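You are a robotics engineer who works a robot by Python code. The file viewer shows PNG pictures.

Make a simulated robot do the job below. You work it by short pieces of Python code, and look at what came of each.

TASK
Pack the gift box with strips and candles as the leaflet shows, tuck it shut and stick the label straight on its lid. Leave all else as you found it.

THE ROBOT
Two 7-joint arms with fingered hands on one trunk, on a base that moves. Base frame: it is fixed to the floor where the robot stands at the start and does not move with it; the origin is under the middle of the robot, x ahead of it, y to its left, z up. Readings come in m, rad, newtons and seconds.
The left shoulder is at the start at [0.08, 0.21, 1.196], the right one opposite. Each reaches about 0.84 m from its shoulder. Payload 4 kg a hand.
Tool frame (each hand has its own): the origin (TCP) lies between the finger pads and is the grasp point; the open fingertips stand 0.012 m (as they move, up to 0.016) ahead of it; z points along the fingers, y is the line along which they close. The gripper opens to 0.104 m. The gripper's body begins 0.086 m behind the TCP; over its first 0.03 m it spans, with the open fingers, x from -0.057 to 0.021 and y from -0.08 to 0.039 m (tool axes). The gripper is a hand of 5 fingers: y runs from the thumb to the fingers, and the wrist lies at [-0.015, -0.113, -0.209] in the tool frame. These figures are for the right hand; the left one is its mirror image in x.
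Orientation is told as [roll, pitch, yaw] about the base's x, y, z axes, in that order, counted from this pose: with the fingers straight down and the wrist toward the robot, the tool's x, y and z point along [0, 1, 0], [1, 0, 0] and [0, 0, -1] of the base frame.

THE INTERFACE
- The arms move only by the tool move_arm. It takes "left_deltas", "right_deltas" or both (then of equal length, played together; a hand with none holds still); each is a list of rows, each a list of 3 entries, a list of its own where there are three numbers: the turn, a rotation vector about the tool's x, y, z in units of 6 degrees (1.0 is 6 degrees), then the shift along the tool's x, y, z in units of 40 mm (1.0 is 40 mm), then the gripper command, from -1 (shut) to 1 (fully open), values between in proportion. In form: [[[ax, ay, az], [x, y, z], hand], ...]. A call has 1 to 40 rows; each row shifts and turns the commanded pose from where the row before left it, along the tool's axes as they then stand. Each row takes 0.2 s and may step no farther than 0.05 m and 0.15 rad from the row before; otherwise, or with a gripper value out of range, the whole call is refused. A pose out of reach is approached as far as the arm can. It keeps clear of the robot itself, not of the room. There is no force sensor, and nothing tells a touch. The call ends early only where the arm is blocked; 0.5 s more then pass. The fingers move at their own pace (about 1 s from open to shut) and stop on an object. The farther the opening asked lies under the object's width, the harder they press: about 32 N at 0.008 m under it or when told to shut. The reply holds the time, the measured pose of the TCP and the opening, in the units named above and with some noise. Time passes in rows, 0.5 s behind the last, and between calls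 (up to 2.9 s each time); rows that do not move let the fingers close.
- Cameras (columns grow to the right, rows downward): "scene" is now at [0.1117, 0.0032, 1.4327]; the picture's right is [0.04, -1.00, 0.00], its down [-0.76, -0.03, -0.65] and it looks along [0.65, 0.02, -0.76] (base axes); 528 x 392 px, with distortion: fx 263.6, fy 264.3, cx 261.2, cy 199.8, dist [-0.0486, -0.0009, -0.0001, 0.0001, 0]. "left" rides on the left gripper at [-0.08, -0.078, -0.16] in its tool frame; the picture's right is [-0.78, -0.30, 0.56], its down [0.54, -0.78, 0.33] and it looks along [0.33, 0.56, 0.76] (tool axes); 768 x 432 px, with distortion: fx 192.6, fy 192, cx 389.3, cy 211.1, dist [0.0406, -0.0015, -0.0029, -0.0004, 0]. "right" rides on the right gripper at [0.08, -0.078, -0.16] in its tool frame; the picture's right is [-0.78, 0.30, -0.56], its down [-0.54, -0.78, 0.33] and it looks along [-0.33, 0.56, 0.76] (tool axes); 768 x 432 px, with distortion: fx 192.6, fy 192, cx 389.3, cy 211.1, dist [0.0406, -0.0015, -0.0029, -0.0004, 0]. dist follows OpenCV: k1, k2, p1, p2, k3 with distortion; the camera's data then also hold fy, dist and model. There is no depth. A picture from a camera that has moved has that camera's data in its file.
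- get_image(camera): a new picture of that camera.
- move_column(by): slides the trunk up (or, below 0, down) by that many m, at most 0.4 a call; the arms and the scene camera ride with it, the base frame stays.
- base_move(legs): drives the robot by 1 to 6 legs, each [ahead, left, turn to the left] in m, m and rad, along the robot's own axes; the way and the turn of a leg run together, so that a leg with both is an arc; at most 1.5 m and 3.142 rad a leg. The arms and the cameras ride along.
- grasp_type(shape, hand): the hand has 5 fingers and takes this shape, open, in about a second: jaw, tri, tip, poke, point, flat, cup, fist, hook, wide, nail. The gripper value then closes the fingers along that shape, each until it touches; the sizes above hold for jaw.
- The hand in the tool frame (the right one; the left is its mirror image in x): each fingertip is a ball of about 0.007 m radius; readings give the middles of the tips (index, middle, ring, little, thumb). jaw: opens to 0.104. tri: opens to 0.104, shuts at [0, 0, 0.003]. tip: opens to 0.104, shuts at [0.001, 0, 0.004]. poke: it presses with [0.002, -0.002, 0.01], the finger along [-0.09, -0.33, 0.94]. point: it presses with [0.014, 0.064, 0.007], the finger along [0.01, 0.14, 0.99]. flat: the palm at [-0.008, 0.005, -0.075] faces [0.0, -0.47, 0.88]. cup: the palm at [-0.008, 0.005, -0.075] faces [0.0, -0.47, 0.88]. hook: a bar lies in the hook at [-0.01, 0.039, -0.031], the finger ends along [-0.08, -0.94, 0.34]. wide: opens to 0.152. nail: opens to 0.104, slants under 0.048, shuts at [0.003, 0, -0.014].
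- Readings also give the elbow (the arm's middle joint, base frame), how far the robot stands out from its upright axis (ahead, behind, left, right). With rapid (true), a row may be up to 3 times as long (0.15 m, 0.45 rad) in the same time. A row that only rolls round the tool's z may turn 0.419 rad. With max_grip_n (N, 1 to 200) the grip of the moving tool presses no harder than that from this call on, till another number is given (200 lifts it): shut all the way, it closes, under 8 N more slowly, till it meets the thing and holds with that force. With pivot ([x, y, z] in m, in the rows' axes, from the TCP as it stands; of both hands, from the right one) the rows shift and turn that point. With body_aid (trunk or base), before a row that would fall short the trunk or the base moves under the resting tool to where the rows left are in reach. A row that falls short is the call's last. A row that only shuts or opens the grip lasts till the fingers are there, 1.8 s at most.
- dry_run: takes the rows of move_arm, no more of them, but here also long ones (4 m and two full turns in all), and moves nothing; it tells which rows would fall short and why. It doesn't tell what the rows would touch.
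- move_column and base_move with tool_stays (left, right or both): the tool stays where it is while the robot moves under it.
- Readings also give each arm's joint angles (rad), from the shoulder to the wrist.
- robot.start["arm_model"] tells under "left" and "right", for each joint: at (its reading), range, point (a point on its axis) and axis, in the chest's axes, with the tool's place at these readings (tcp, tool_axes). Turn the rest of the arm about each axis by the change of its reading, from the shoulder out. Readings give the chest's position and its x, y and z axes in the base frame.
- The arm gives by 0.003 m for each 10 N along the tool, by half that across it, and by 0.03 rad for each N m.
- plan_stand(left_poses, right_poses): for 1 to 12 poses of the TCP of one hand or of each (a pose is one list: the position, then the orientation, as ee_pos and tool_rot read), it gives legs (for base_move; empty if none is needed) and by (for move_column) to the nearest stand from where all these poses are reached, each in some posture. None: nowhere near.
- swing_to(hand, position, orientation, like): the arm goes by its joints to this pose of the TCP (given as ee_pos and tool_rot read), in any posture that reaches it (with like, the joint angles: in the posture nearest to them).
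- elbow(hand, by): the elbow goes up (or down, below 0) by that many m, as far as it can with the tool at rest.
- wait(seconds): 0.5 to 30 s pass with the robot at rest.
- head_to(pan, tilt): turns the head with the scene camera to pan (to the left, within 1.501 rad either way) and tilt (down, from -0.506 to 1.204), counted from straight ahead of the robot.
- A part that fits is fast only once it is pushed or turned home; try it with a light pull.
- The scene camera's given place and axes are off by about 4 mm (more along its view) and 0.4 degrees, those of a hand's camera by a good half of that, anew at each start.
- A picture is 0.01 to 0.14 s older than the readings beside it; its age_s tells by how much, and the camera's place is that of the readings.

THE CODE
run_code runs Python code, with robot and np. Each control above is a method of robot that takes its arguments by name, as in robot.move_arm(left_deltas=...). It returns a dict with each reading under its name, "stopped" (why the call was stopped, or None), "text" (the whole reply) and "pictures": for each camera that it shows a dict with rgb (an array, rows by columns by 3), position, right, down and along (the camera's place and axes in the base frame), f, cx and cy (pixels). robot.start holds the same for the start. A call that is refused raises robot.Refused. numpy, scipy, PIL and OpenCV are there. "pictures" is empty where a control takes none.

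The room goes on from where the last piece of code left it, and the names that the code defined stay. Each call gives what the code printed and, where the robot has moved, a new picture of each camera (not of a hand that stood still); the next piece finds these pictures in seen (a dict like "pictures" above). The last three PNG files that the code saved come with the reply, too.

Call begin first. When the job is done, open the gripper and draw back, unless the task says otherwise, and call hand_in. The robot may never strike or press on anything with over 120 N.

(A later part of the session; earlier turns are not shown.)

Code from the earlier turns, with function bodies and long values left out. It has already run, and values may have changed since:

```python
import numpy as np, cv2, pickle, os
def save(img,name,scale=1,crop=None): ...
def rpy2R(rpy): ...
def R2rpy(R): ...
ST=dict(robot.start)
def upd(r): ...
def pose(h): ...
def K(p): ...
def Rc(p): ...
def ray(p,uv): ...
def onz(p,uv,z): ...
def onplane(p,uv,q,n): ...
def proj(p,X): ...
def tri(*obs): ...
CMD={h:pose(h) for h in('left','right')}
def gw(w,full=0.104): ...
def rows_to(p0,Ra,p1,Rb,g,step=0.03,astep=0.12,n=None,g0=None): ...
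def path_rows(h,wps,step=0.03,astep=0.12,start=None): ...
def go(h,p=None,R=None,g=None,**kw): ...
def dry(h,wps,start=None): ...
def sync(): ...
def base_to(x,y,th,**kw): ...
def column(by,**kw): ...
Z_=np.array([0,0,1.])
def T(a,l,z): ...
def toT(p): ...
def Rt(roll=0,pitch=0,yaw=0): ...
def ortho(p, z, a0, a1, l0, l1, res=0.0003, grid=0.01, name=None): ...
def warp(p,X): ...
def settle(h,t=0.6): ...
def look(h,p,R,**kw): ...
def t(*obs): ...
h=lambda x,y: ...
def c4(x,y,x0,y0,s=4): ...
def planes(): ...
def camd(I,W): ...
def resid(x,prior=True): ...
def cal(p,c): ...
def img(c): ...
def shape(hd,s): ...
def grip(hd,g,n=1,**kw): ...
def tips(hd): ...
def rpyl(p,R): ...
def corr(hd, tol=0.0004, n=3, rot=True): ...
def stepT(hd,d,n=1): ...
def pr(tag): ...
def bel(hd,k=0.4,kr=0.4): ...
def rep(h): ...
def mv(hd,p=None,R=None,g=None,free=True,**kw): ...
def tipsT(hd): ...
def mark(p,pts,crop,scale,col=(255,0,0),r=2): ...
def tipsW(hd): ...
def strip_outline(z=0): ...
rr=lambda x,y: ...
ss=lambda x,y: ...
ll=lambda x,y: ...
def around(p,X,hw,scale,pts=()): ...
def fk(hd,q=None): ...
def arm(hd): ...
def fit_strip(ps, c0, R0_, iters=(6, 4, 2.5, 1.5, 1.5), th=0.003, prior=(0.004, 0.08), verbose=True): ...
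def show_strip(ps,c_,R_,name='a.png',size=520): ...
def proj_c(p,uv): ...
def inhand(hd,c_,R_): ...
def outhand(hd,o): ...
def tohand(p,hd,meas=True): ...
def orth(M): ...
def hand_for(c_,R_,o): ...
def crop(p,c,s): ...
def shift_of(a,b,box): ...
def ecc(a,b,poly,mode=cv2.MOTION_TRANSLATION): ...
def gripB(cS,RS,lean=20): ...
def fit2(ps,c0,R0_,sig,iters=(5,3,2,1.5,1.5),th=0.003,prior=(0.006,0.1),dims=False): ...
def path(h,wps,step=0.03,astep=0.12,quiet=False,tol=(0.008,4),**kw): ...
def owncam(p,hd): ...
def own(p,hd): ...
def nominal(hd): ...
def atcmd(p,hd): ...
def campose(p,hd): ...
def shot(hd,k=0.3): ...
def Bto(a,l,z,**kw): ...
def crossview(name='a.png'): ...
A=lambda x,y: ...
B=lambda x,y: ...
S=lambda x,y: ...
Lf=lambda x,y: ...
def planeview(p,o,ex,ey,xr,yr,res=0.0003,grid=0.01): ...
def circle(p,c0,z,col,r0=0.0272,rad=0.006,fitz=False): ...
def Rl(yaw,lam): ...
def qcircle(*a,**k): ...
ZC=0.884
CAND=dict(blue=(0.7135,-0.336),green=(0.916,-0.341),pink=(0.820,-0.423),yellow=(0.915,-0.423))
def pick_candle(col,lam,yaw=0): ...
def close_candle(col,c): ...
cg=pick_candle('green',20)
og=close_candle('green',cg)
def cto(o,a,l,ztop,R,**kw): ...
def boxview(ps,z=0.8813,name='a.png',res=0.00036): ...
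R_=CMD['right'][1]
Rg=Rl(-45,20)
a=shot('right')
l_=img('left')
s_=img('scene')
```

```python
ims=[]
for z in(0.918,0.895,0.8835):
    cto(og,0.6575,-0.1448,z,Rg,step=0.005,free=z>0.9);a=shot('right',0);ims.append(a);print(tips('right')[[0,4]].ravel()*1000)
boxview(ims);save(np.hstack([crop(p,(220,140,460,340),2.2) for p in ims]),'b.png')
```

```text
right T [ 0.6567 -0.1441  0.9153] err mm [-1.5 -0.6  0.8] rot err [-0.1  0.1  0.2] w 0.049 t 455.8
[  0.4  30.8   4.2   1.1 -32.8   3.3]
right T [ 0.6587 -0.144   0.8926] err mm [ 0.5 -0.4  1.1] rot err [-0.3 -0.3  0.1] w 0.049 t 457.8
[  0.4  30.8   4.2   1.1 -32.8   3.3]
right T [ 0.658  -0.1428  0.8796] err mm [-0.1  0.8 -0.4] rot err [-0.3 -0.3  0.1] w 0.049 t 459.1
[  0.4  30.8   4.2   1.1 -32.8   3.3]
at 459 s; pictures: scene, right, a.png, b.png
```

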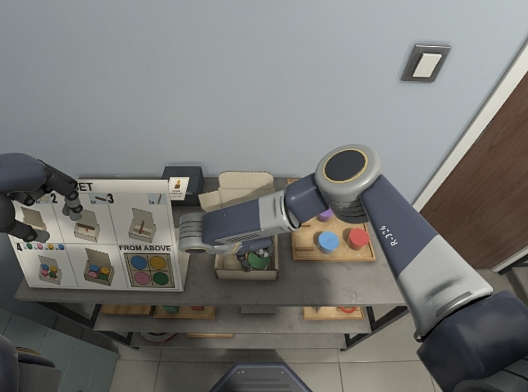

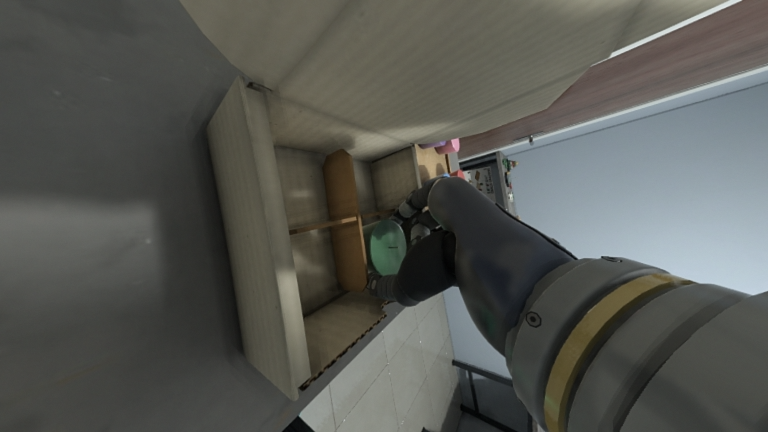

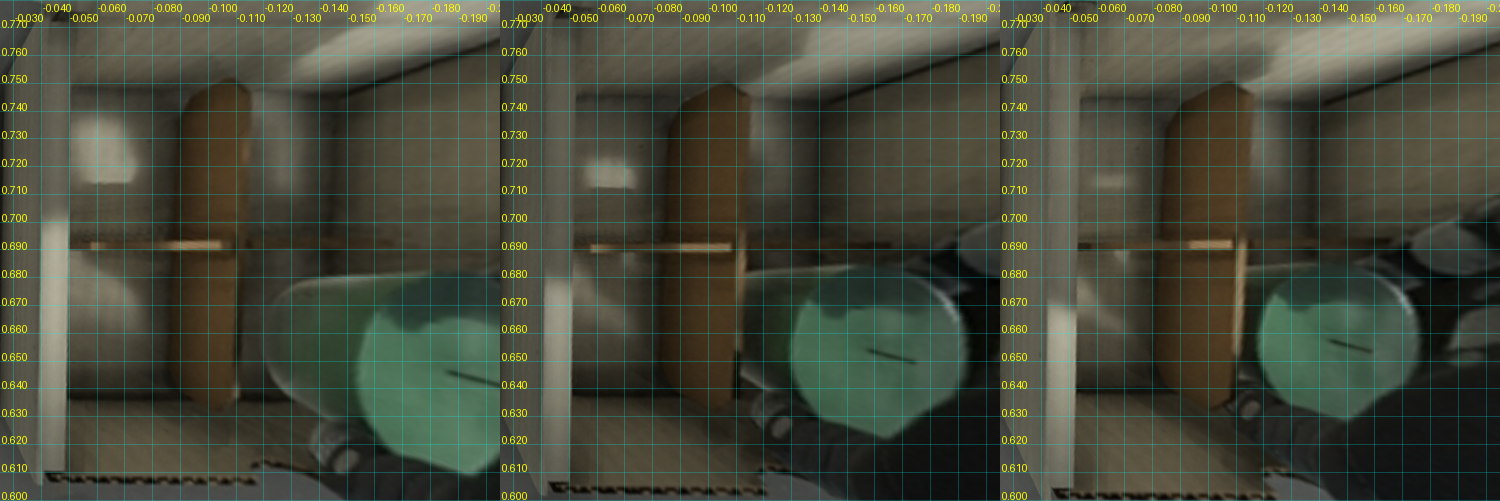

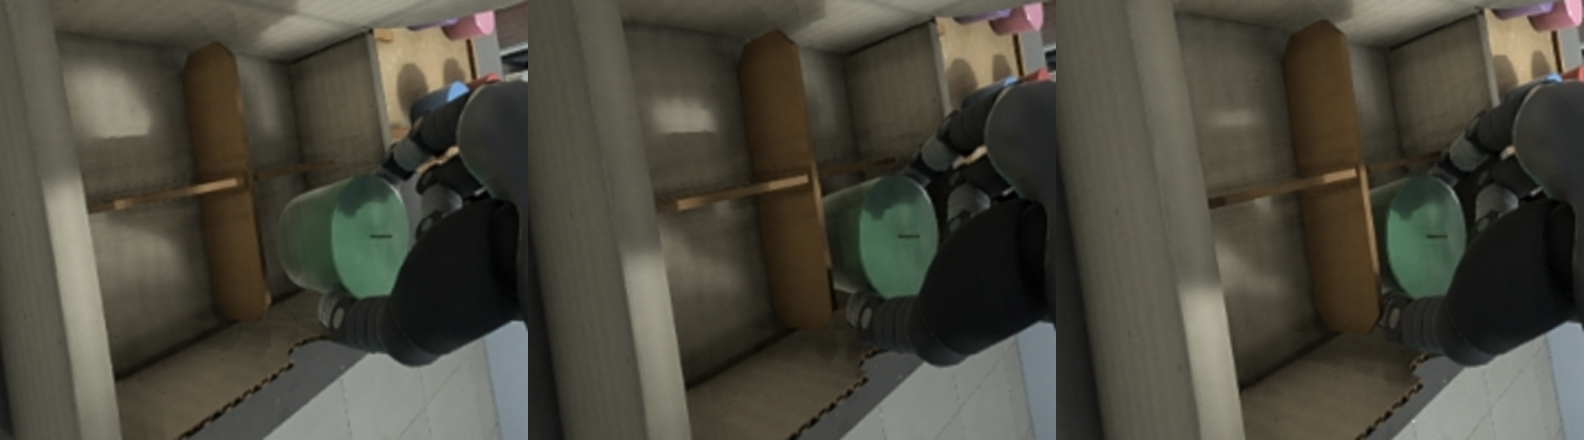

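```python
def release_candle(o,a_,l_,R):
    cto(o,a_,l_,0.881,R,step=0.002,free=False)
    grip('right',gw(0.0595),3);print(ST['right_gripper_width'],tips('right')[[0,4]].ravel()*1000);a=shot('right',0)
    cto(o,a_,l_,0.90,R,step=0.005,free=False)
    cto(o,a_,l_,0.98,R,step=0.015);b=shot('right');return a,b
a,b=release_candle(og,0.6575,-0.1448,Rg)
mv('right',T(0.65,-0.26,1.04),Rt(yaw=10),gw(0.072),step=0.02,astep=0.1);c=shot('right')
boxview([a,b,c]);circle(c,(0.6575,-0.1448),0.881,'green',r0=0.028)
```

```text
right T [ 0.6592 -0.1441  0.8781] err mm [ 1.1 -0.5  0.6] rot err [-0.2 -0.3  0.2] w 0.049 t 460.2
0.059 [  0.2  35.5   3.6   0.  -38.1   3.5]
right T [ 0.6574 -0.1434  0.897 ] err mm [-0.7  0.2  0.5] rot err [-0.2 -0.3  0.2] w 0.059 t 463.6
right T [ 0.6575 -0.1436  0.9759] err mm [-0.6 -0.  -0.6] rot err [-0.2 -0.2  0.2] w 0.0594 t 465.7
right T [ 0.6502 -0.2609  1.0391] err mm [ 0.2 -0.9 -0.9] rot err [ 0.2 -0.3 -0. ] w 0.0714 t 469.4
green centre [ 0.6584 -0.142 ] r 0.0279 n 119 med 0.34
at 469 s; pictures: scene, right, a.png
```

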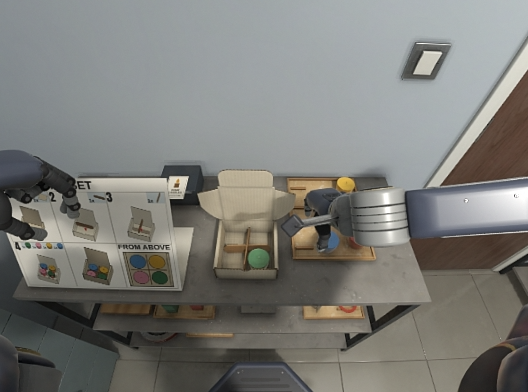

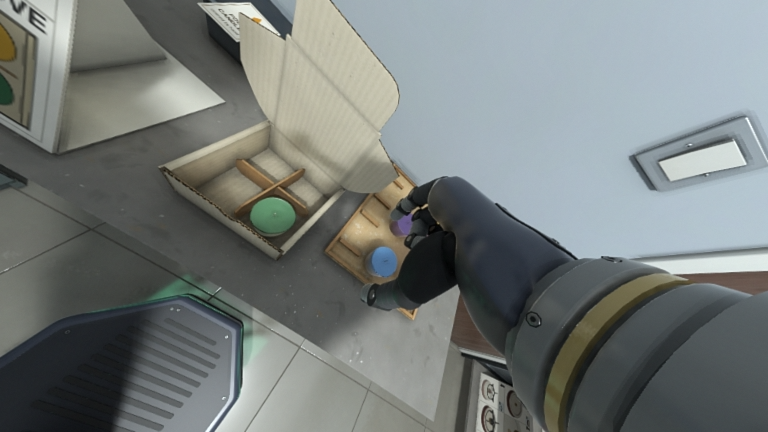

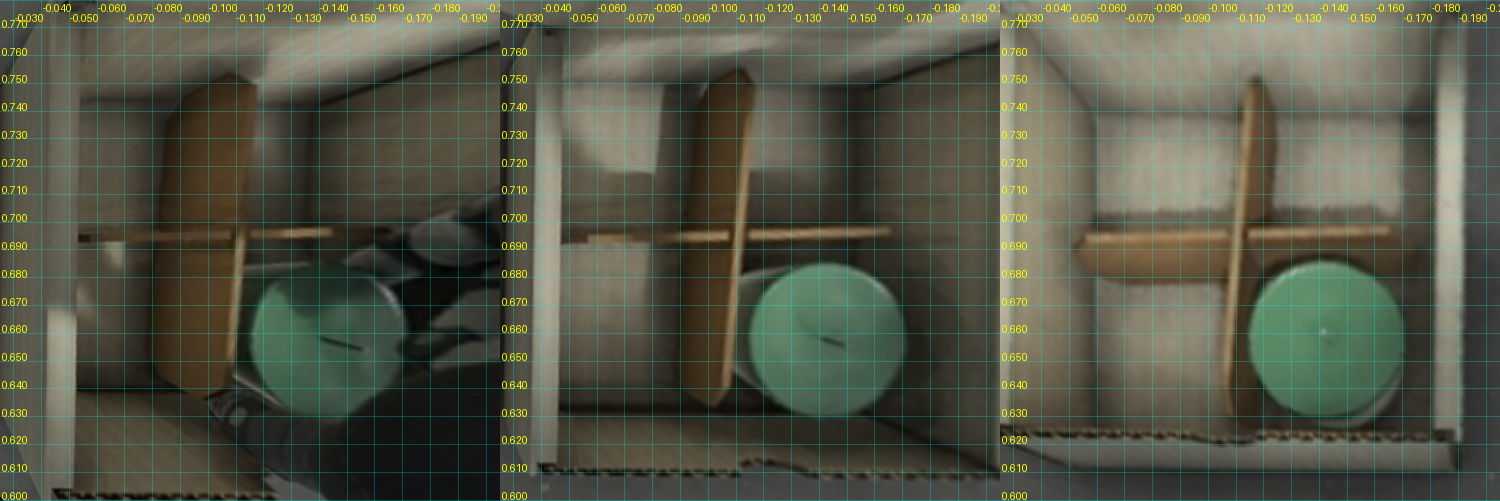

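```python
Rx=Rl(86,25);off=-Rx[:,2]*0.0035
mv('right',T(0.69,-0.14,0.98),Rx,gw(0.018),step=0.02)
mv('right',T(0.715,-0.1122,0.92)+off,Rx,step=0.015);a=shot('right')
mv('right',T(0.715,-0.1122,0.873)+off,Rx,step=0.008)
grip('right',gw(0.006),2);grip('right',-1,3,max_grip_n=6);print(tipsT('right')[[0,4]]);b=shot('right',0)
boxview([a,b])
```

```text
right T [ 0.6892 -0.1398  0.9806] err mm [-0.8  0.2  0.6] rot err [0.  0.3 0. ] w 0.0162 t 472.7
right T [ 0.7136 -0.111   0.922 ] err mm [ 0.1  1.1 -1.2] rot err [-0.1 -0.1 -0.1] w 0.0162 t 474.5
right T [ 0.7133 -0.1117  0.8768] err mm [-0.2  0.4  0.6] rot err [-0.  -0.2 -0.1] w 0.0162 t 476.6
[[ 0.714  -0.1056  0.8721]
 [ 0.7142 -0.1202  0.8743]]
at 479 s; pictures: scene, right, a.png
```

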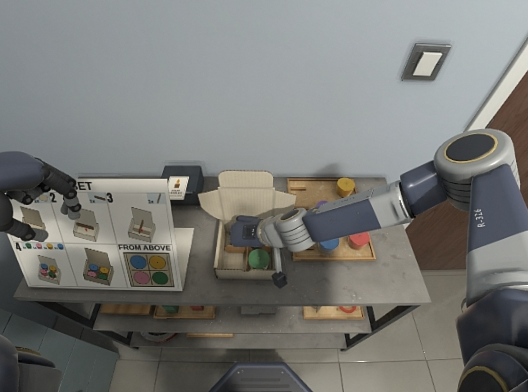

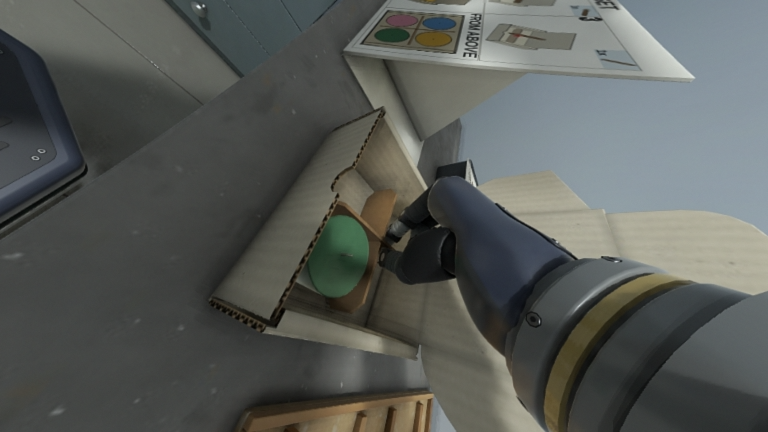

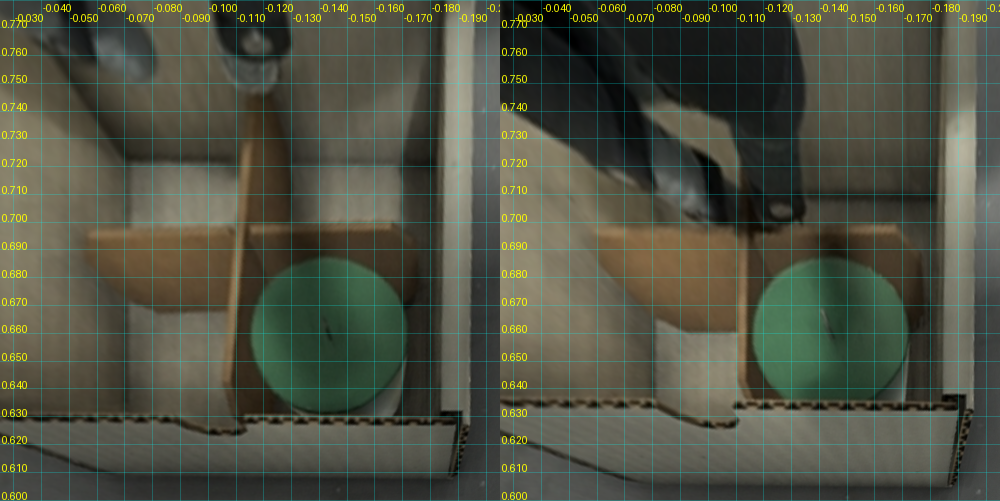

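```python
mv('right',CMD['right'][0]+T(-0.0045,0,0),step=0.001,free=False)
grip('right',gw(0.014),3)
mv('right',CMD['right'][0]+Z_*0.05,step=0.01)
mv('right',T(0.66,-0.20,1.0),Rt(yaw=20),step=0.02);a=shot('right')
mv('right',T(0.68,-0.42,1.06),Rl(0,35),gw(0.072),step=0.025);s_=img('scene')
boxview([a,s_],name='c.png')
cy=pick_candle('yellow',35)
```

```text
right T [ 0.7101 -0.1114  0.8766] err mm [1.2 0.5 0.2] rot err [ 0.   0.1 -0.1] w 0.0 t 481.1
right T [ 0.7077 -0.1111  0.9278] err mm [-1.2  0.8  1.4] rot err [-0.1  0.  -0.1] w 0.0121 t 484.9
right T [ 0.6593 -0.2008  1.0014] err mm [-0.7 -0.8  1.4] rot err [-0.1  0.2  0.2] w 0.0121 t 488.2
right T [ 0.6794 -0.4205  1.0581] err mm [-0.6 -0.5 -1.9] rot err [-0.   0.3 -0. ] w 0.0723 t 491.8
right T [ 0.9154 -0.42    1.0019] err mm [ 0.4  1.  -1. ] rot err [-0.1 -0.1  0. ] w 0.0723 t 494.9
right T [ 0.9157 -0.4212  0.9526] err mm [ 0.7 -0.2 -0.3] rot err [-0.1 -0.1  0. ] w 0.0723 t 496.4
yellow centre [ 0.9165 -0.4242] r 0.0282 n 116 med 0.38
right T [ 0.9157 -0.4219  0.9133] err mm [-0.9  0.3  0.4] rot err [-0.1 -0.1  0. ] w 0.0723 t 498.2
yellow centre [ 0.9163 -0.4252] r 0.028 n 107 med 0.3
right T [ 0.9154 -0.4218  0.8816] err mm [-1.   1.   1.7] rot err [ 0.4  0.1 -0. ] w 0.0684 t 500.0
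[[ 0.9567 -0.4246  0.8774]
 [ 0.8732 -0.4238  0.8793]]
at 500 s; pictures: scene, right, c.png, a.png
```

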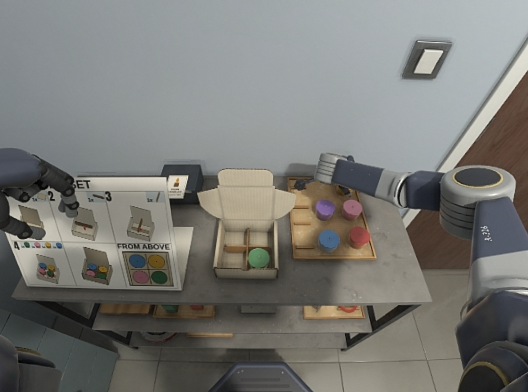

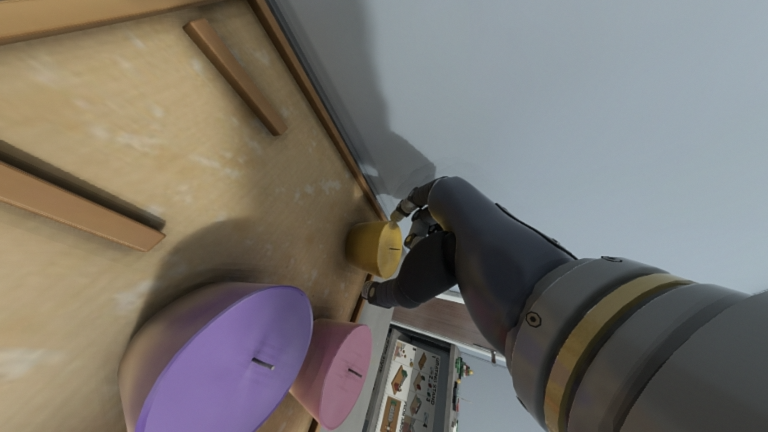

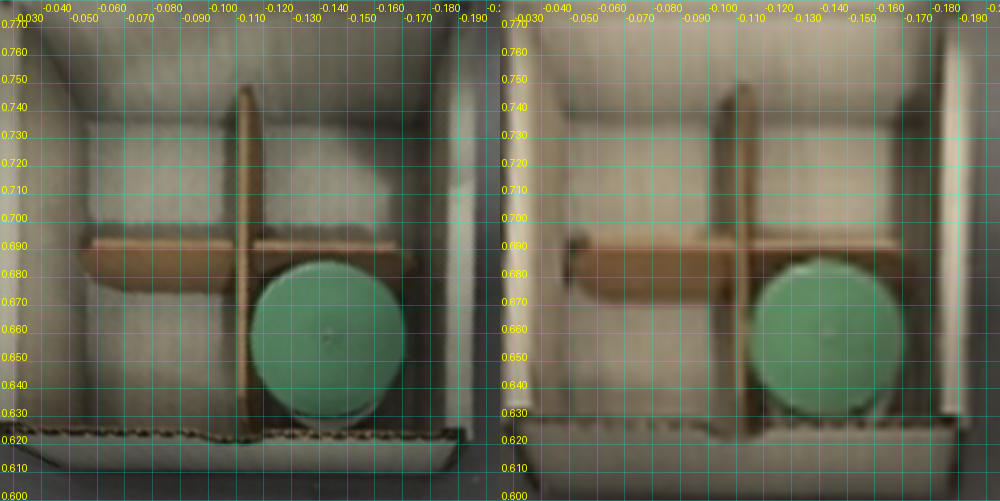

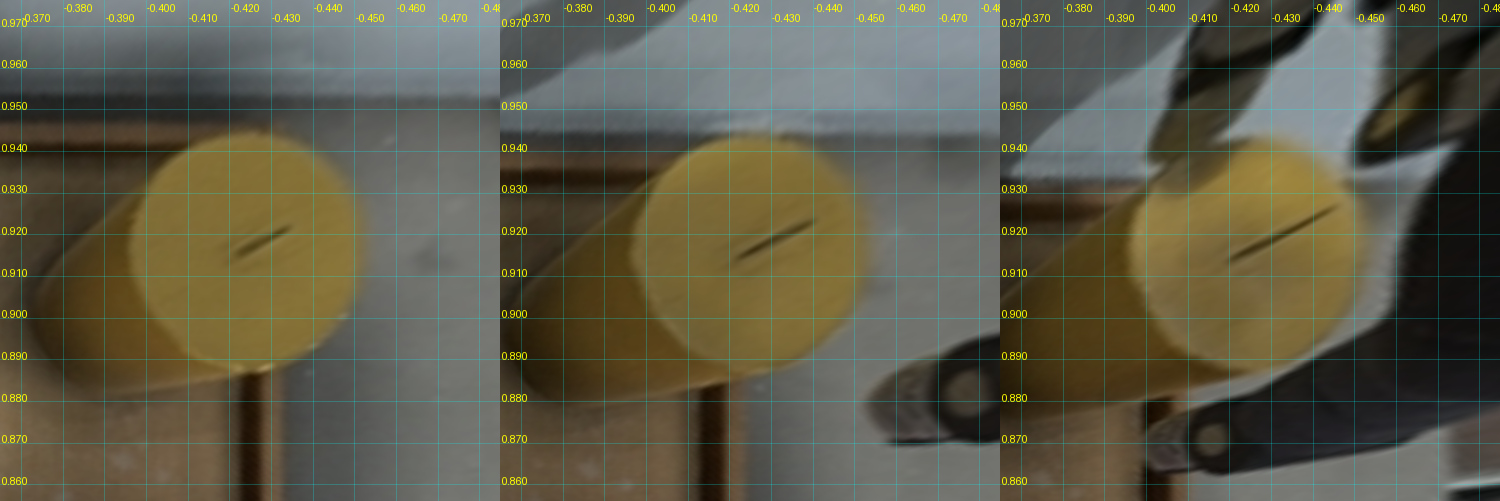

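```python
mv('right',CMD['right'][0]+Z_*0.001,free=False)
oy=close_candle('yellow',cy)
R_=CMD['right'][1]
mv('right',T(0.89,-0.43,1.03),R_,step=0.02)
mv('right',T(0.68,-0.42,1.03),R_,step=0.025)
Ry=Rl(45,35);dry('right',[(T(0.69,-0.22,1.0),Ry),(T(0.7255,-0.146,0.95),Ry),(T(0.7255,-0.146,0.88),Ry)])
cto(oy,0.68,-0.24,1.0,Ry,step=0.02,astep=0.08)
cto(oy,0.71,-0.146,0.955,Ry,step=0.015);arm('right')
a=shot('right');l_=img('left');s_=img('scene');boxview([a,l_,s_])
c,_=circle(a,(0.71,-0.146),0.955,'yellow',r0=0.028)
```

```text
right T [ 0.9158 -0.4234  0.8819] err mm [-0.7 -1.3  0.7] rot err [ 0.2  0.  -0. ] w 0.0684 t 501.0
right T [ 0.9158 -0.4231  0.8817] err mm [-0.7 -0.9  0.5] rot err [ 0.2  0.  -0. ] w 0.0491 t 503.5
[[ 0.      0.0314  0.0039]
 [-0.0002 -0.0329  0.003 ]]
yellow centre [ 0.9166 -0.4258] r 0.0286 n 103 med 0.41
right T [ 0.9174 -0.4204  0.9323] err mm [0.9 1.7 1.1] rot err [ 0.2  0.  -0. ] w 0.049 t 505.8
yellow centre [ 0.9173 -0.425 ] r 0.0284 n 102 med 0.37
top centre in hand [-4.5194  0.4299 -0.2214] 0.049 [[ 0.      0.0314  0.0039]
 [-0.0002 -0.0329  0.003 ]]
right T [ 0.8895 -0.43    1.0304] err mm [-0.5 -0.   0.4] rot err [ 0.1  0.  -0. ] w 0.0488 t 508.1
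right T [ 0.6796 -0.4208  1.0309] err mm [-0.4 -0.8  0.9] rot err [ 0.1  0.  -0. ] w 0.0488 t 510.9
10 every row is in reach
right fingertips at the last pose, as now bent (base frame): [[0.759, 0.039, 0.876], [0.717, 0.025, 0.932], [0.724, 0.019, 0.947], [0.729, 0.015, 0.959], [0.724, -0.015, 0.877]]
right T [ 0.6761 -0.2372  0.9978] err mm [-1.1  0.6  0.6] rot err [-0.   0.2 -0. ] w 0.049 t 514.0
right T [ 0.7087 -0.1443  0.9515] err mm [ 1.5 -0.5 -0.7] rot err [-0.   0.2 -0. ] w 0.049 t 516.6
right q [0.147, 1.403, -2.035, 1.791, 0.398, -1.339, 1.047] elbow [ 0.616 -0.419  1.246] j6 [ 0.549 -0.149  1.133] j7 [ 0.602 -0.142  1.087]
yellow centre [ 0.7092 -0.1456] r 0.0282 n 80 med 0.37
at 517 s; pictures: scene, right, b.png, a.png
```

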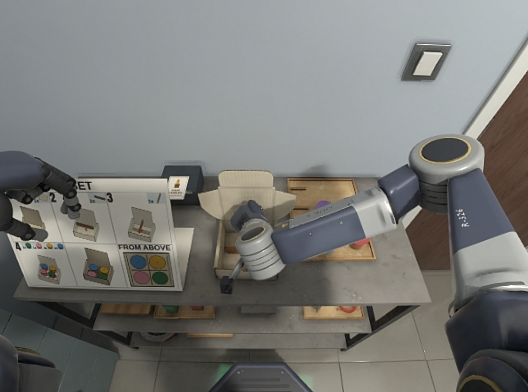

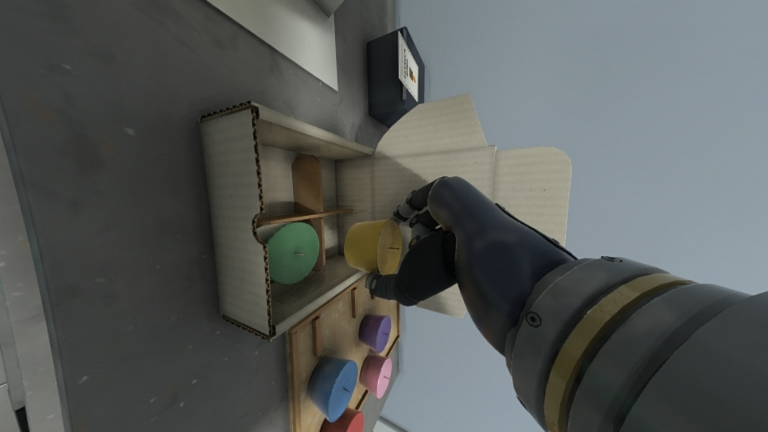

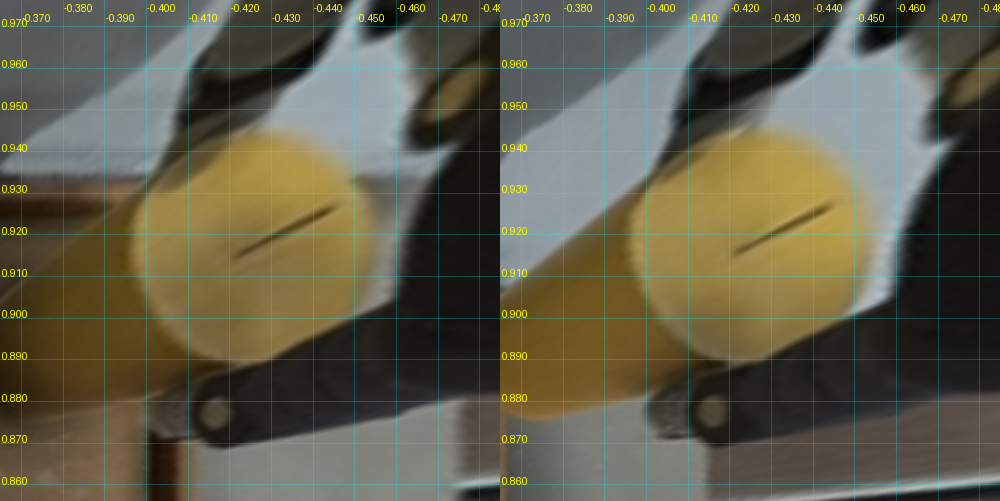

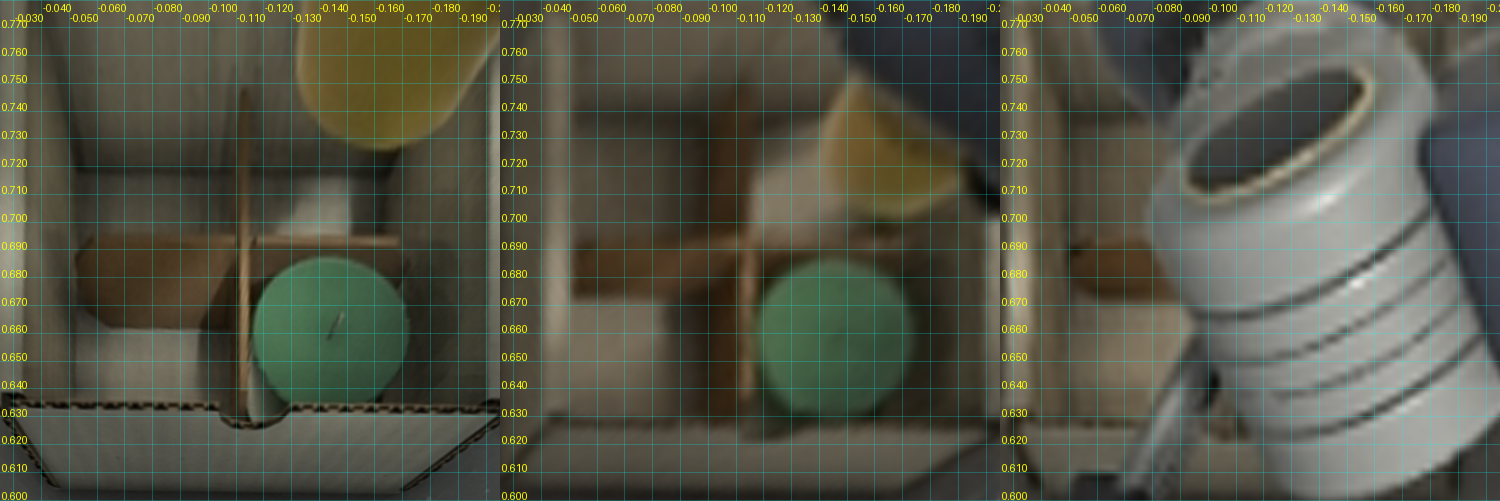

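```python
ims=[]
for a_,z in((0.724,0.935),(0.7265,0.918),(0.7265,0.895),(0.7265,0.8835)):
    cto(oy,a_,-0.146,z,Ry,step=0.005,free=z>0.9);a=shot('right',0);ims.append(a);print(tips('right')[[0,4]].ravel()*1000)
boxview(ims[1:]);save(np.hstack([crop(p,(220,100,580,340),1.45) for p in ims[1:]]),'b.png')
save(around(img('left'),T(0.73,-0.12,0.93),60,6),'c.png')
```

```text
right T [ 0.7199 -0.144   0.9319] err mm [-1.3 -0.3 -0.3] rot err [-0.2 -0.3 -0.1] w 0.049 t 518.3
[  0.   31.4   3.9   0.7 -33.3   2.2]
right T [ 0.7231 -0.1434  0.9152] err mm [-0.6  0.4 -0. ] rot err [-0.2 -0.3 -0.1] w 0.049 t 520.1
[  0.   31.4   3.9   0.7 -33.3   2.2]
right T [ 0.7234 -0.1441  0.8927] err mm [-0.3 -0.3  0.5] rot err [ 0.2 -0.1  0.4] w 0.049 t 521.9
[  0.   31.4   3.9   0.7 -33.3   2.2]
right T [ 0.7246 -0.144   0.8818] err mm [ 0.9 -0.3  1.1] rot err [ 0.4 -0.2  0.4] w 0.0489 t 523.5
[  0.   31.4   3.9   0.7 -33.3   2.2]
at 523 s; pictures: scene, right, a.png, b.png, c.png
```

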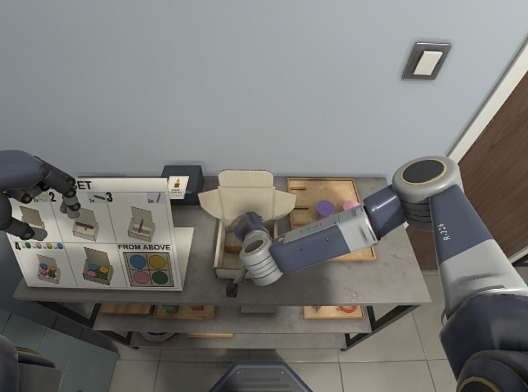

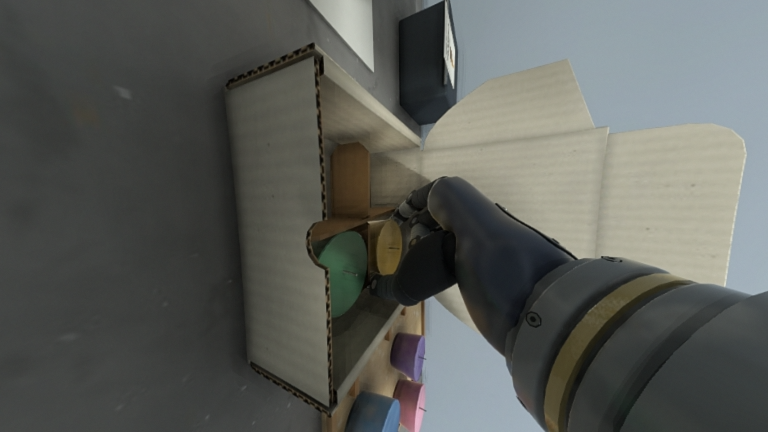

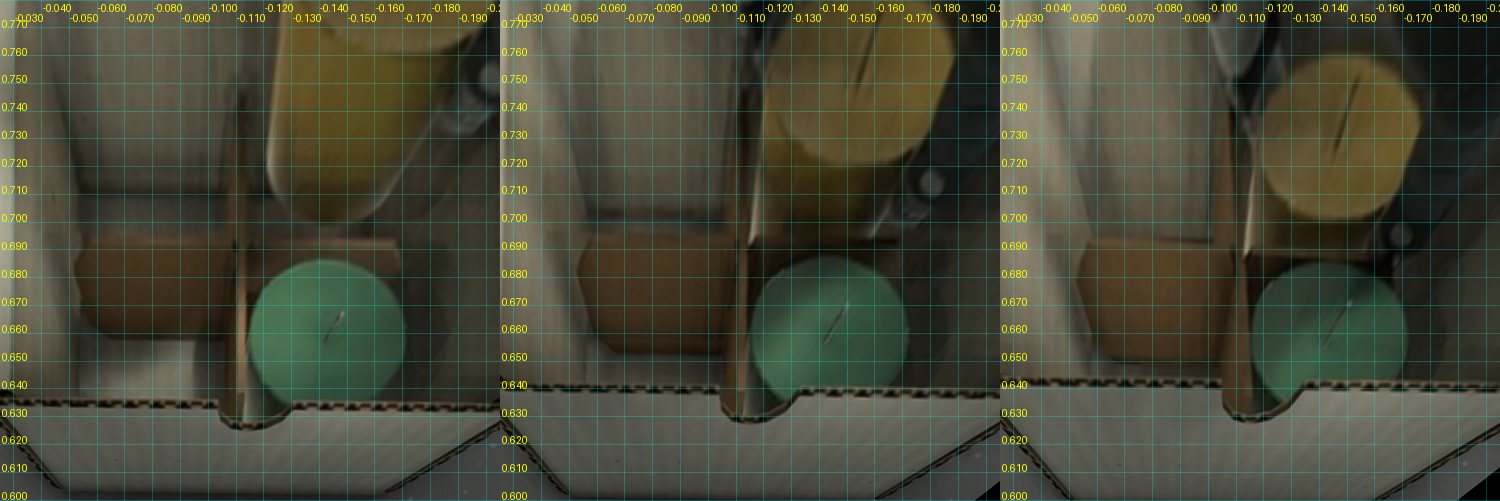

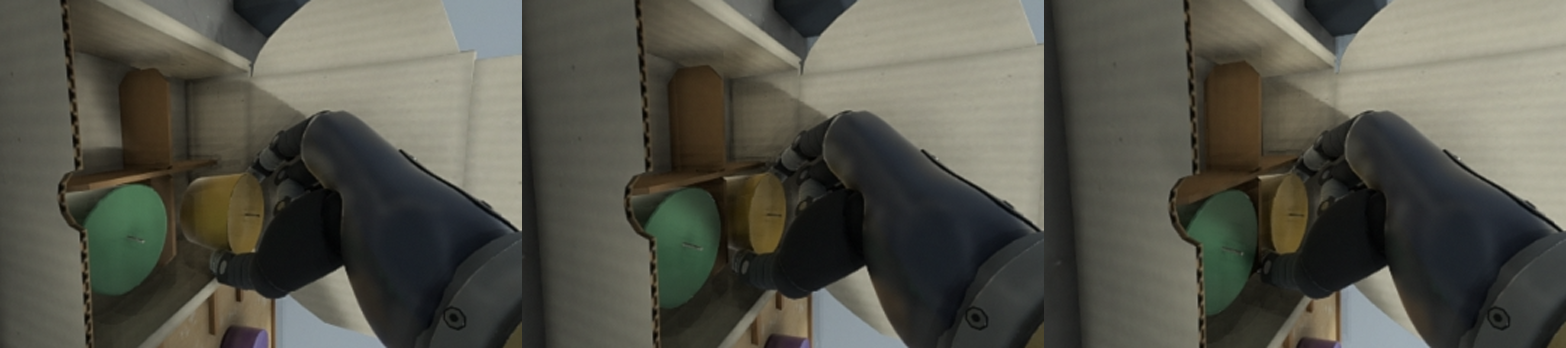

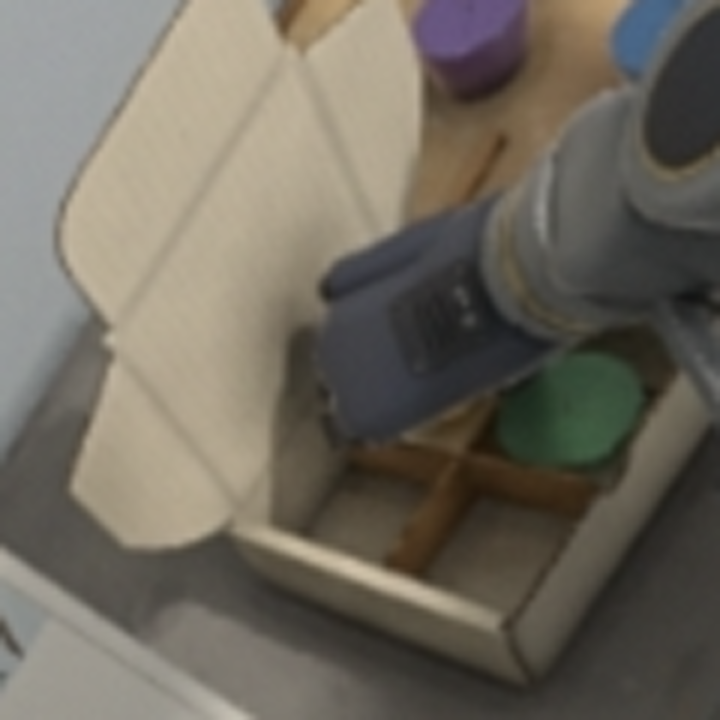

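```python
grip('right',gw(0.0575),3);print(ST['right_gripper_width'],tips('right')[[0,4]].ravel()*1000);a=shot('right',0)
cto(oy,0.7255,-0.146,0.90,Ry,step=0.005,free=False);b=shot('right',0)
cto(oy,0.71,-0.146,0.98,Ry,step=0.015)
mv('right',T(0.65,-0.24,1.03),Rt(yaw=15),gw(0.072),step=0.02,astep=0.1);c=shot('right')
boxview([a,b,c]);circle(c,(0.6575,-0.1448),0.881,'green',r0=0.028);circle(c,(0.7265,-0.146),0.881,'yellow',r0=0.028)
```

```text
0.0579 [  0.   36.2   4.6   0.6 -36.3   2.5]
right T [ 0.7232 -0.1449  0.8975] err mm [ 0.5 -1.1  0.3] rot err [ 0.4 -0.2  0.4] w 0.0585 t 526.6
right T [ 0.7081 -0.1446  0.9794] err mm [ 0.9 -0.8  2.2] rot err [ 0.4 -0.3  0.3] w 0.0585 t 528.6
right T [ 0.6508 -0.2406  1.0301] err mm [ 0.8 -0.6  0.1] rot err [-0.3 -0.   0. ] w 0.0734 t 531.3
green centre [ 0.6582 -0.1418] r 0.028 n 117 med 0.39
yellow centre [ 0.7241 -0.1444] r 0.0283 n 118 med 0.29
at 531 s; pictures: scene, right, a.png
```

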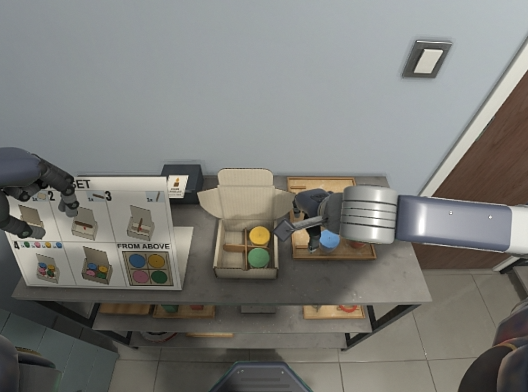

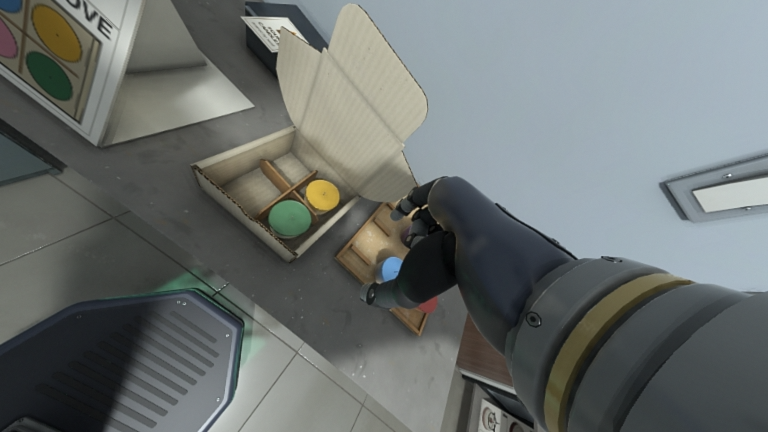

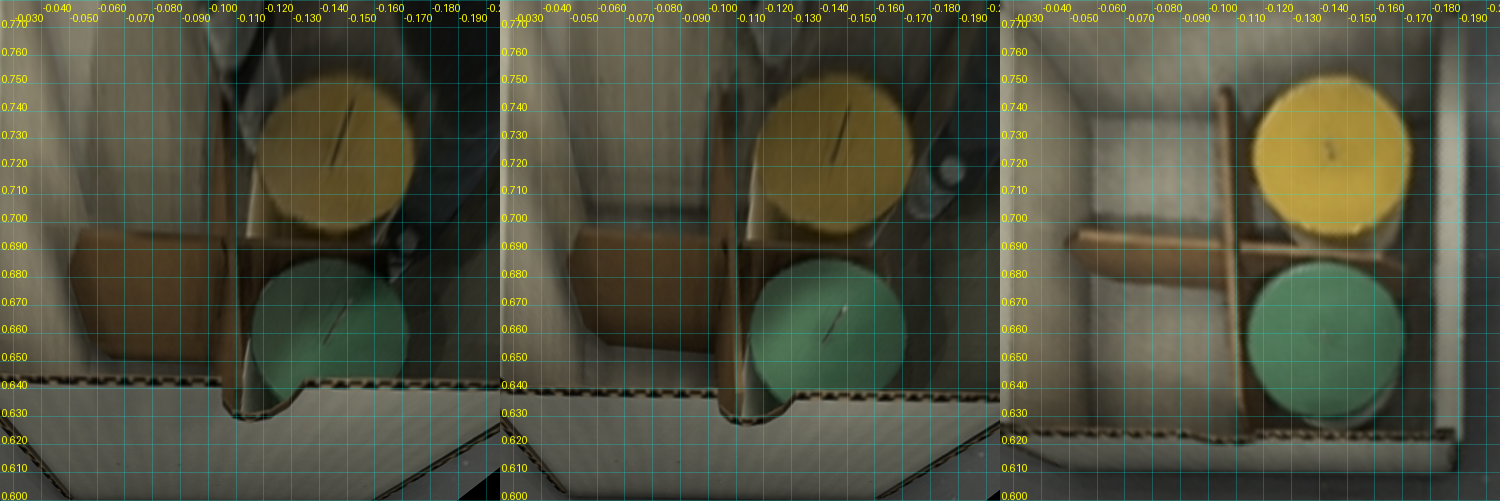

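```python
mv('right',T(0.68,-0.09,0.98),Rt(yaw=0),gw(0.020),step=0.02)
mv('right',T(0.693,-0.066,0.92),step=0.015)
mv('right',T(0.693,-0.066,0.877),step=0.008)
grip('right',gw(0.008),2);grip('right',-1,3,max_grip_n=6);print(tipsT('right')[[0,4]]);a=shot('right',0)
mv('right',T(0.6912,-0.070,0.877),step=0.001,free=False);b=shot('right',0)
boxview([a,b])
```

```text
right T [ 0.681  -0.0894  0.9798] err mm [ 1.   0.6 -0.2] rot err [ 0.1  0.3 -0. ] w 0.0201 t 534.1
right T [ 0.6916 -0.0669  0.92  ] err mm [-1.4 -0.9  0. ] rot err [ 0.   0.2 -0.1] w 0.0201 t 535.9
right T [ 0.6923 -0.0658  0.8769] err mm [-0.7  0.2 -0.1] rot err [ 0.   0.1 -0. ] w 0.0201 t 538.0
[[ 0.6975 -0.0642  0.873 ]
 [ 0.6847 -0.066   0.8741]]
right T [ 0.6901 -0.0703  0.8777] err mm [-1.1 -0.3  0.7] rot err [ 0.   0.1 -0.1] w 0.0003 t 542.3
at 542 s; pictures: scene, right, a.png
```

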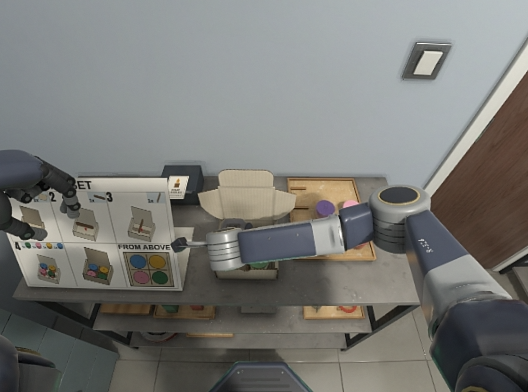

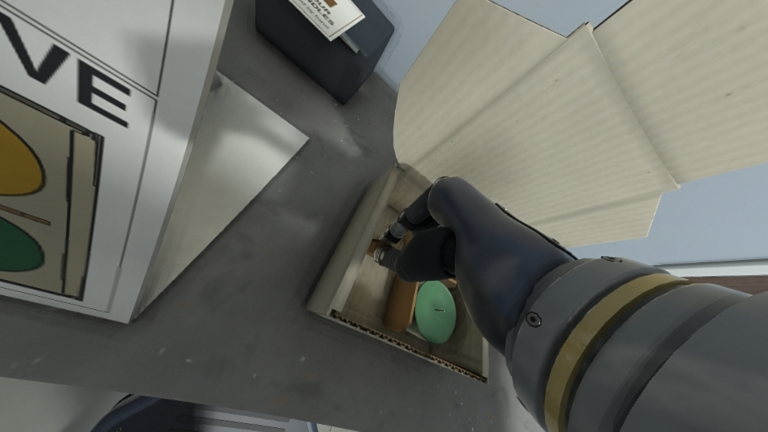

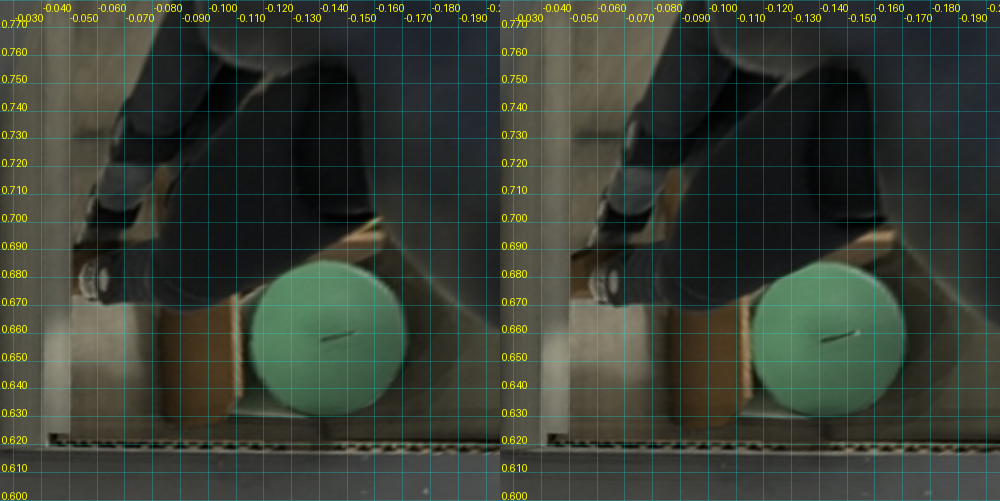

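```python
grip('right',gw(0.016),3)
mv('right',CMD['right'][0]+Z_*0.06,step=0.01)
mv('right',T(0.66,-0.20,1.0),Rt(yaw=20),step=0.02);a=shot('right')
mv('right',T(0.68,-0.42,1.04),Rl(0,-15),gw(0.072),step=0.025);s_=img('scene')
boxview([a,s_],name='c.png')
cp=pick_candle('pink',-15)
```

```text
right T [ 0.6905 -0.0701  0.9377] err mm [-0.7 -0.1  0.7] rot err [ 0.   0.1 -0. ] w 0.0159 t 546.4
right T [ 0.6598 -0.2003  0.9988] err mm [-0.2 -0.3 -1.2] rot err [ 0.1 -0.5  0.2] w 0.0159 t 549.1
right T [ 0.6782 -0.4217  1.0387] err mm [-1.8 -1.7 -1.3] rot err [0.2 0.1 0. ] w 0.0697 t 552.3
right T [ 0.8205 -0.423   1.0028] err mm [ 0.5  0.9 -0.6] rot err [0.2 0.1 0. ] w 0.0697 t 555.0
right T [ 0.8211 -0.4247  0.9525] err mm [ 1.1 -0.8 -0.9] rot err [0.2 0.1 0. ] w 0.0697 t 556.4
pink centre [ 0.8192 -0.4222] r 0.0285 n 109 med 0.22
right T [ 0.8185 -0.4243  0.9142] err mm [-0.7 -1.2  0.8] rot err [0.2 0.1 0. ] w 0.0697 t 557.8
pink centre [ 0.8204 -0.4223] r 0.0283 n 120 med 0.25
right T [ 0.8208 -0.4235  0.8803] err mm [ 0.8 -0.3 -0.1] rot err [-0.3 -0.2  0. ] w 0.067 t 559.5
[[ 0.8621 -0.4222  0.8771]
 [ 0.7792 -0.4226  0.8776]]
at 560 s; pictures: scene, right, c.png, a.png
```

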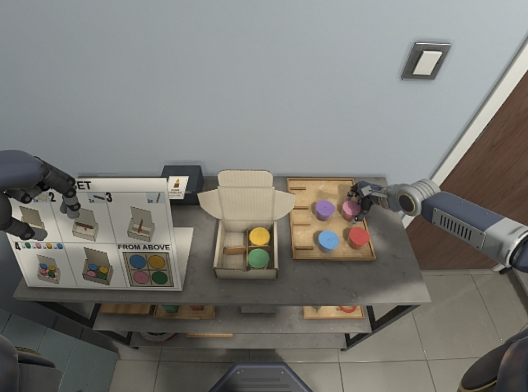

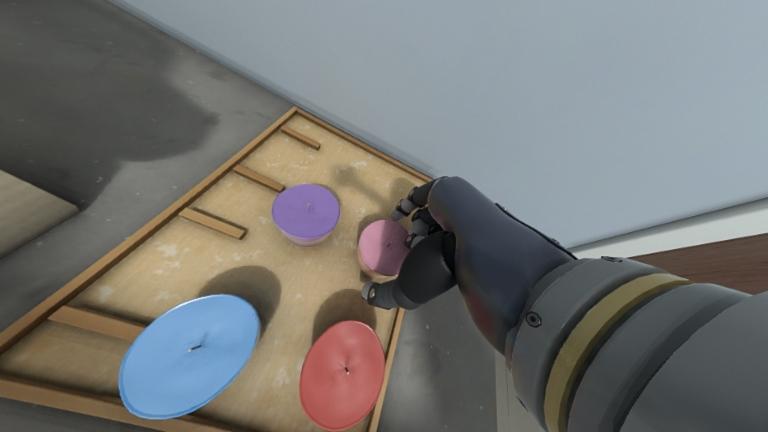

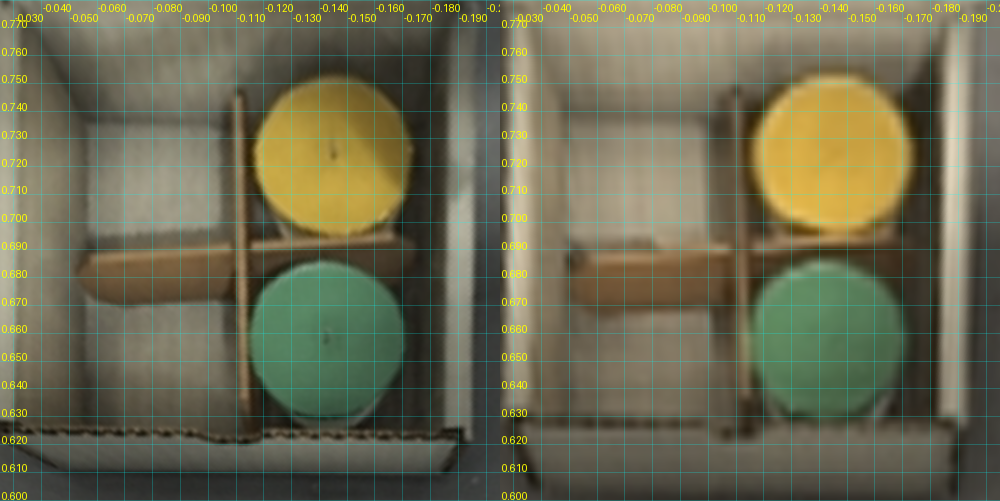

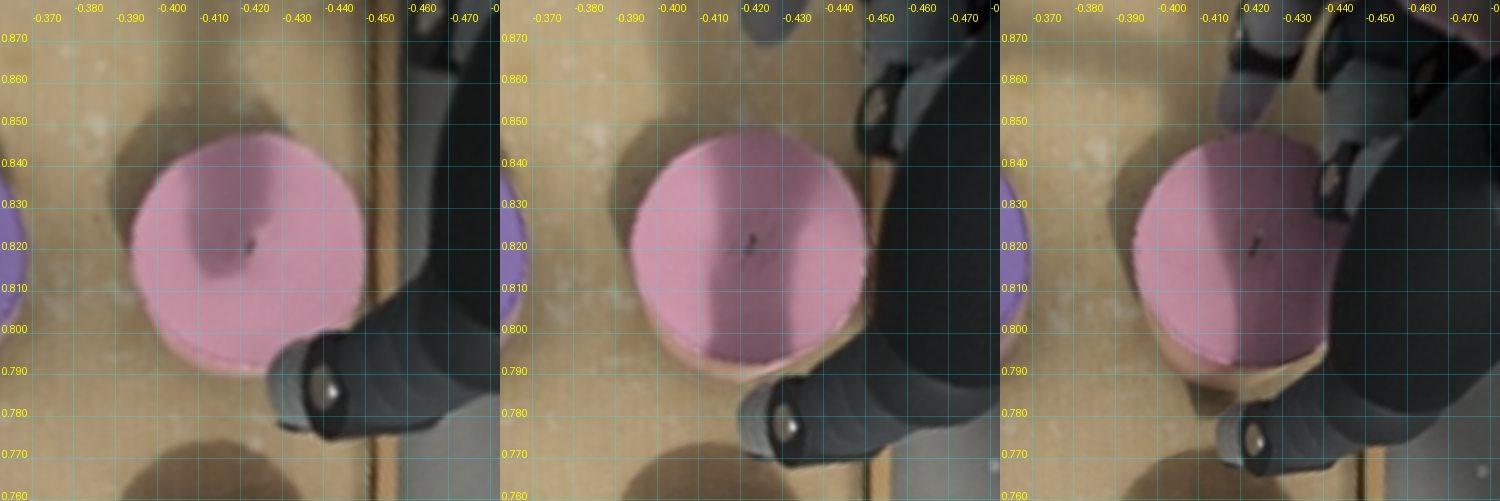

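```python
mv('right',CMD['right'][0]+Z_*0.001,free=False)
op=close_candle('pink',cp)
R_=CMD['right'][1]
mv('right',T(0.80,-0.42,0.99),R_,step=0.02)
mv('right',T(0.66,-0.36,1.0),R_,step=0.025)
Rp=Rl(44,-15);dry('right',[(T(0.65,-0.2,1.0),Rp),(T(0.656,-0.08,0.95),Rp),(T(0.656,-0.08,0.88),Rp)])
cto(op,0.64,-0.22,0.99,Rp,step=0.02,astep=0.08)
cto(op,0.656,-0.0795,0.955,Rp,step=0.015);arm('right')
a=shot('right');l_=img('left');s_=img('scene');boxview([a,l_,s_])
c,_=circle(a,(0.656,-0.0795),0.955,'pink',r0=0.028)
```

```text
right T [ 0.8199 -0.4233  0.8814] err mm [-0.4  0.   0.3] rot err [-0.1 -0.1  0. ] w 0.067 t 560.5
right T [ 0.8199 -0.4232  0.8811] err mm [-0.4  0.1 -0. ] rot err [-0.1 -0.1  0. ] w 0.0493 t 563.0
[[-0.0003  0.0303  0.0037]
 [ 0.0003 -0.0339  0.0026]]
pink centre [ 0.8193 -0.4224] r 0.0281 n 90 med 0.25
right T [ 0.8196 -0.4243  0.9294] err mm [-0.7 -1.  -1.7] rot err [-0.1 -0.1  0. ] w 0.0492 t 565.3
pink centre [ 0.8189 -0.4231] r 0.0281 n 92 med 0.4
top centre in hand [ 1.3582 -1.0776 -2.6135] 0.0492 [[-0.0003  0.0303  0.0037]
 [-0.001  -0.0328  0.0034]]
right T [ 0.8002 -0.4198  0.9918] err mm [0.2 0.2 1.8] rot err [-0.1 -0.1  0. ] w 0.0493 t 567.1
right T [ 0.6606 -0.3596  1.0011] err mm [0.6 0.4 1.1] rot err [-0.1 -0.1  0. ] w 0.0493 t 569.4
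11 every row is in reach
right fingertips at the last pose, as now bent (base frame): [[0.675, 0.092, 0.877], [0.677, 0.05, 0.935], [0.69, 0.039, 0.937], [0.7, 0.03, 0.939], [0.639, 0.038, 0.878]]
right T [ 0.6407 -0.2192  0.9879] err mm [-0.6  0.6  0.8] rot err [ 0.2  0.1 -0.2] w 0.0493 t 572.4
right T [ 0.6584 -0.0791  0.9534] err mm [1.2 0.1 1.3] rot err [ 0.2 -0.2 -0.4] w 0.0494 t 575.7
right q [0.436, 1.311, -1.868, 1.728, 0.972, -0.674, 0.857] elbow [ 0.58  -0.497  1.217] j6 [ 0.619 -0.207  1.151] j7 [ 0.64  -0.167  1.097]
pink centre [ 0.6558 -0.0778] r 0.0281 n 94 med 0.26
at 576 s; pictures: scene, right, b.png, a.png
```

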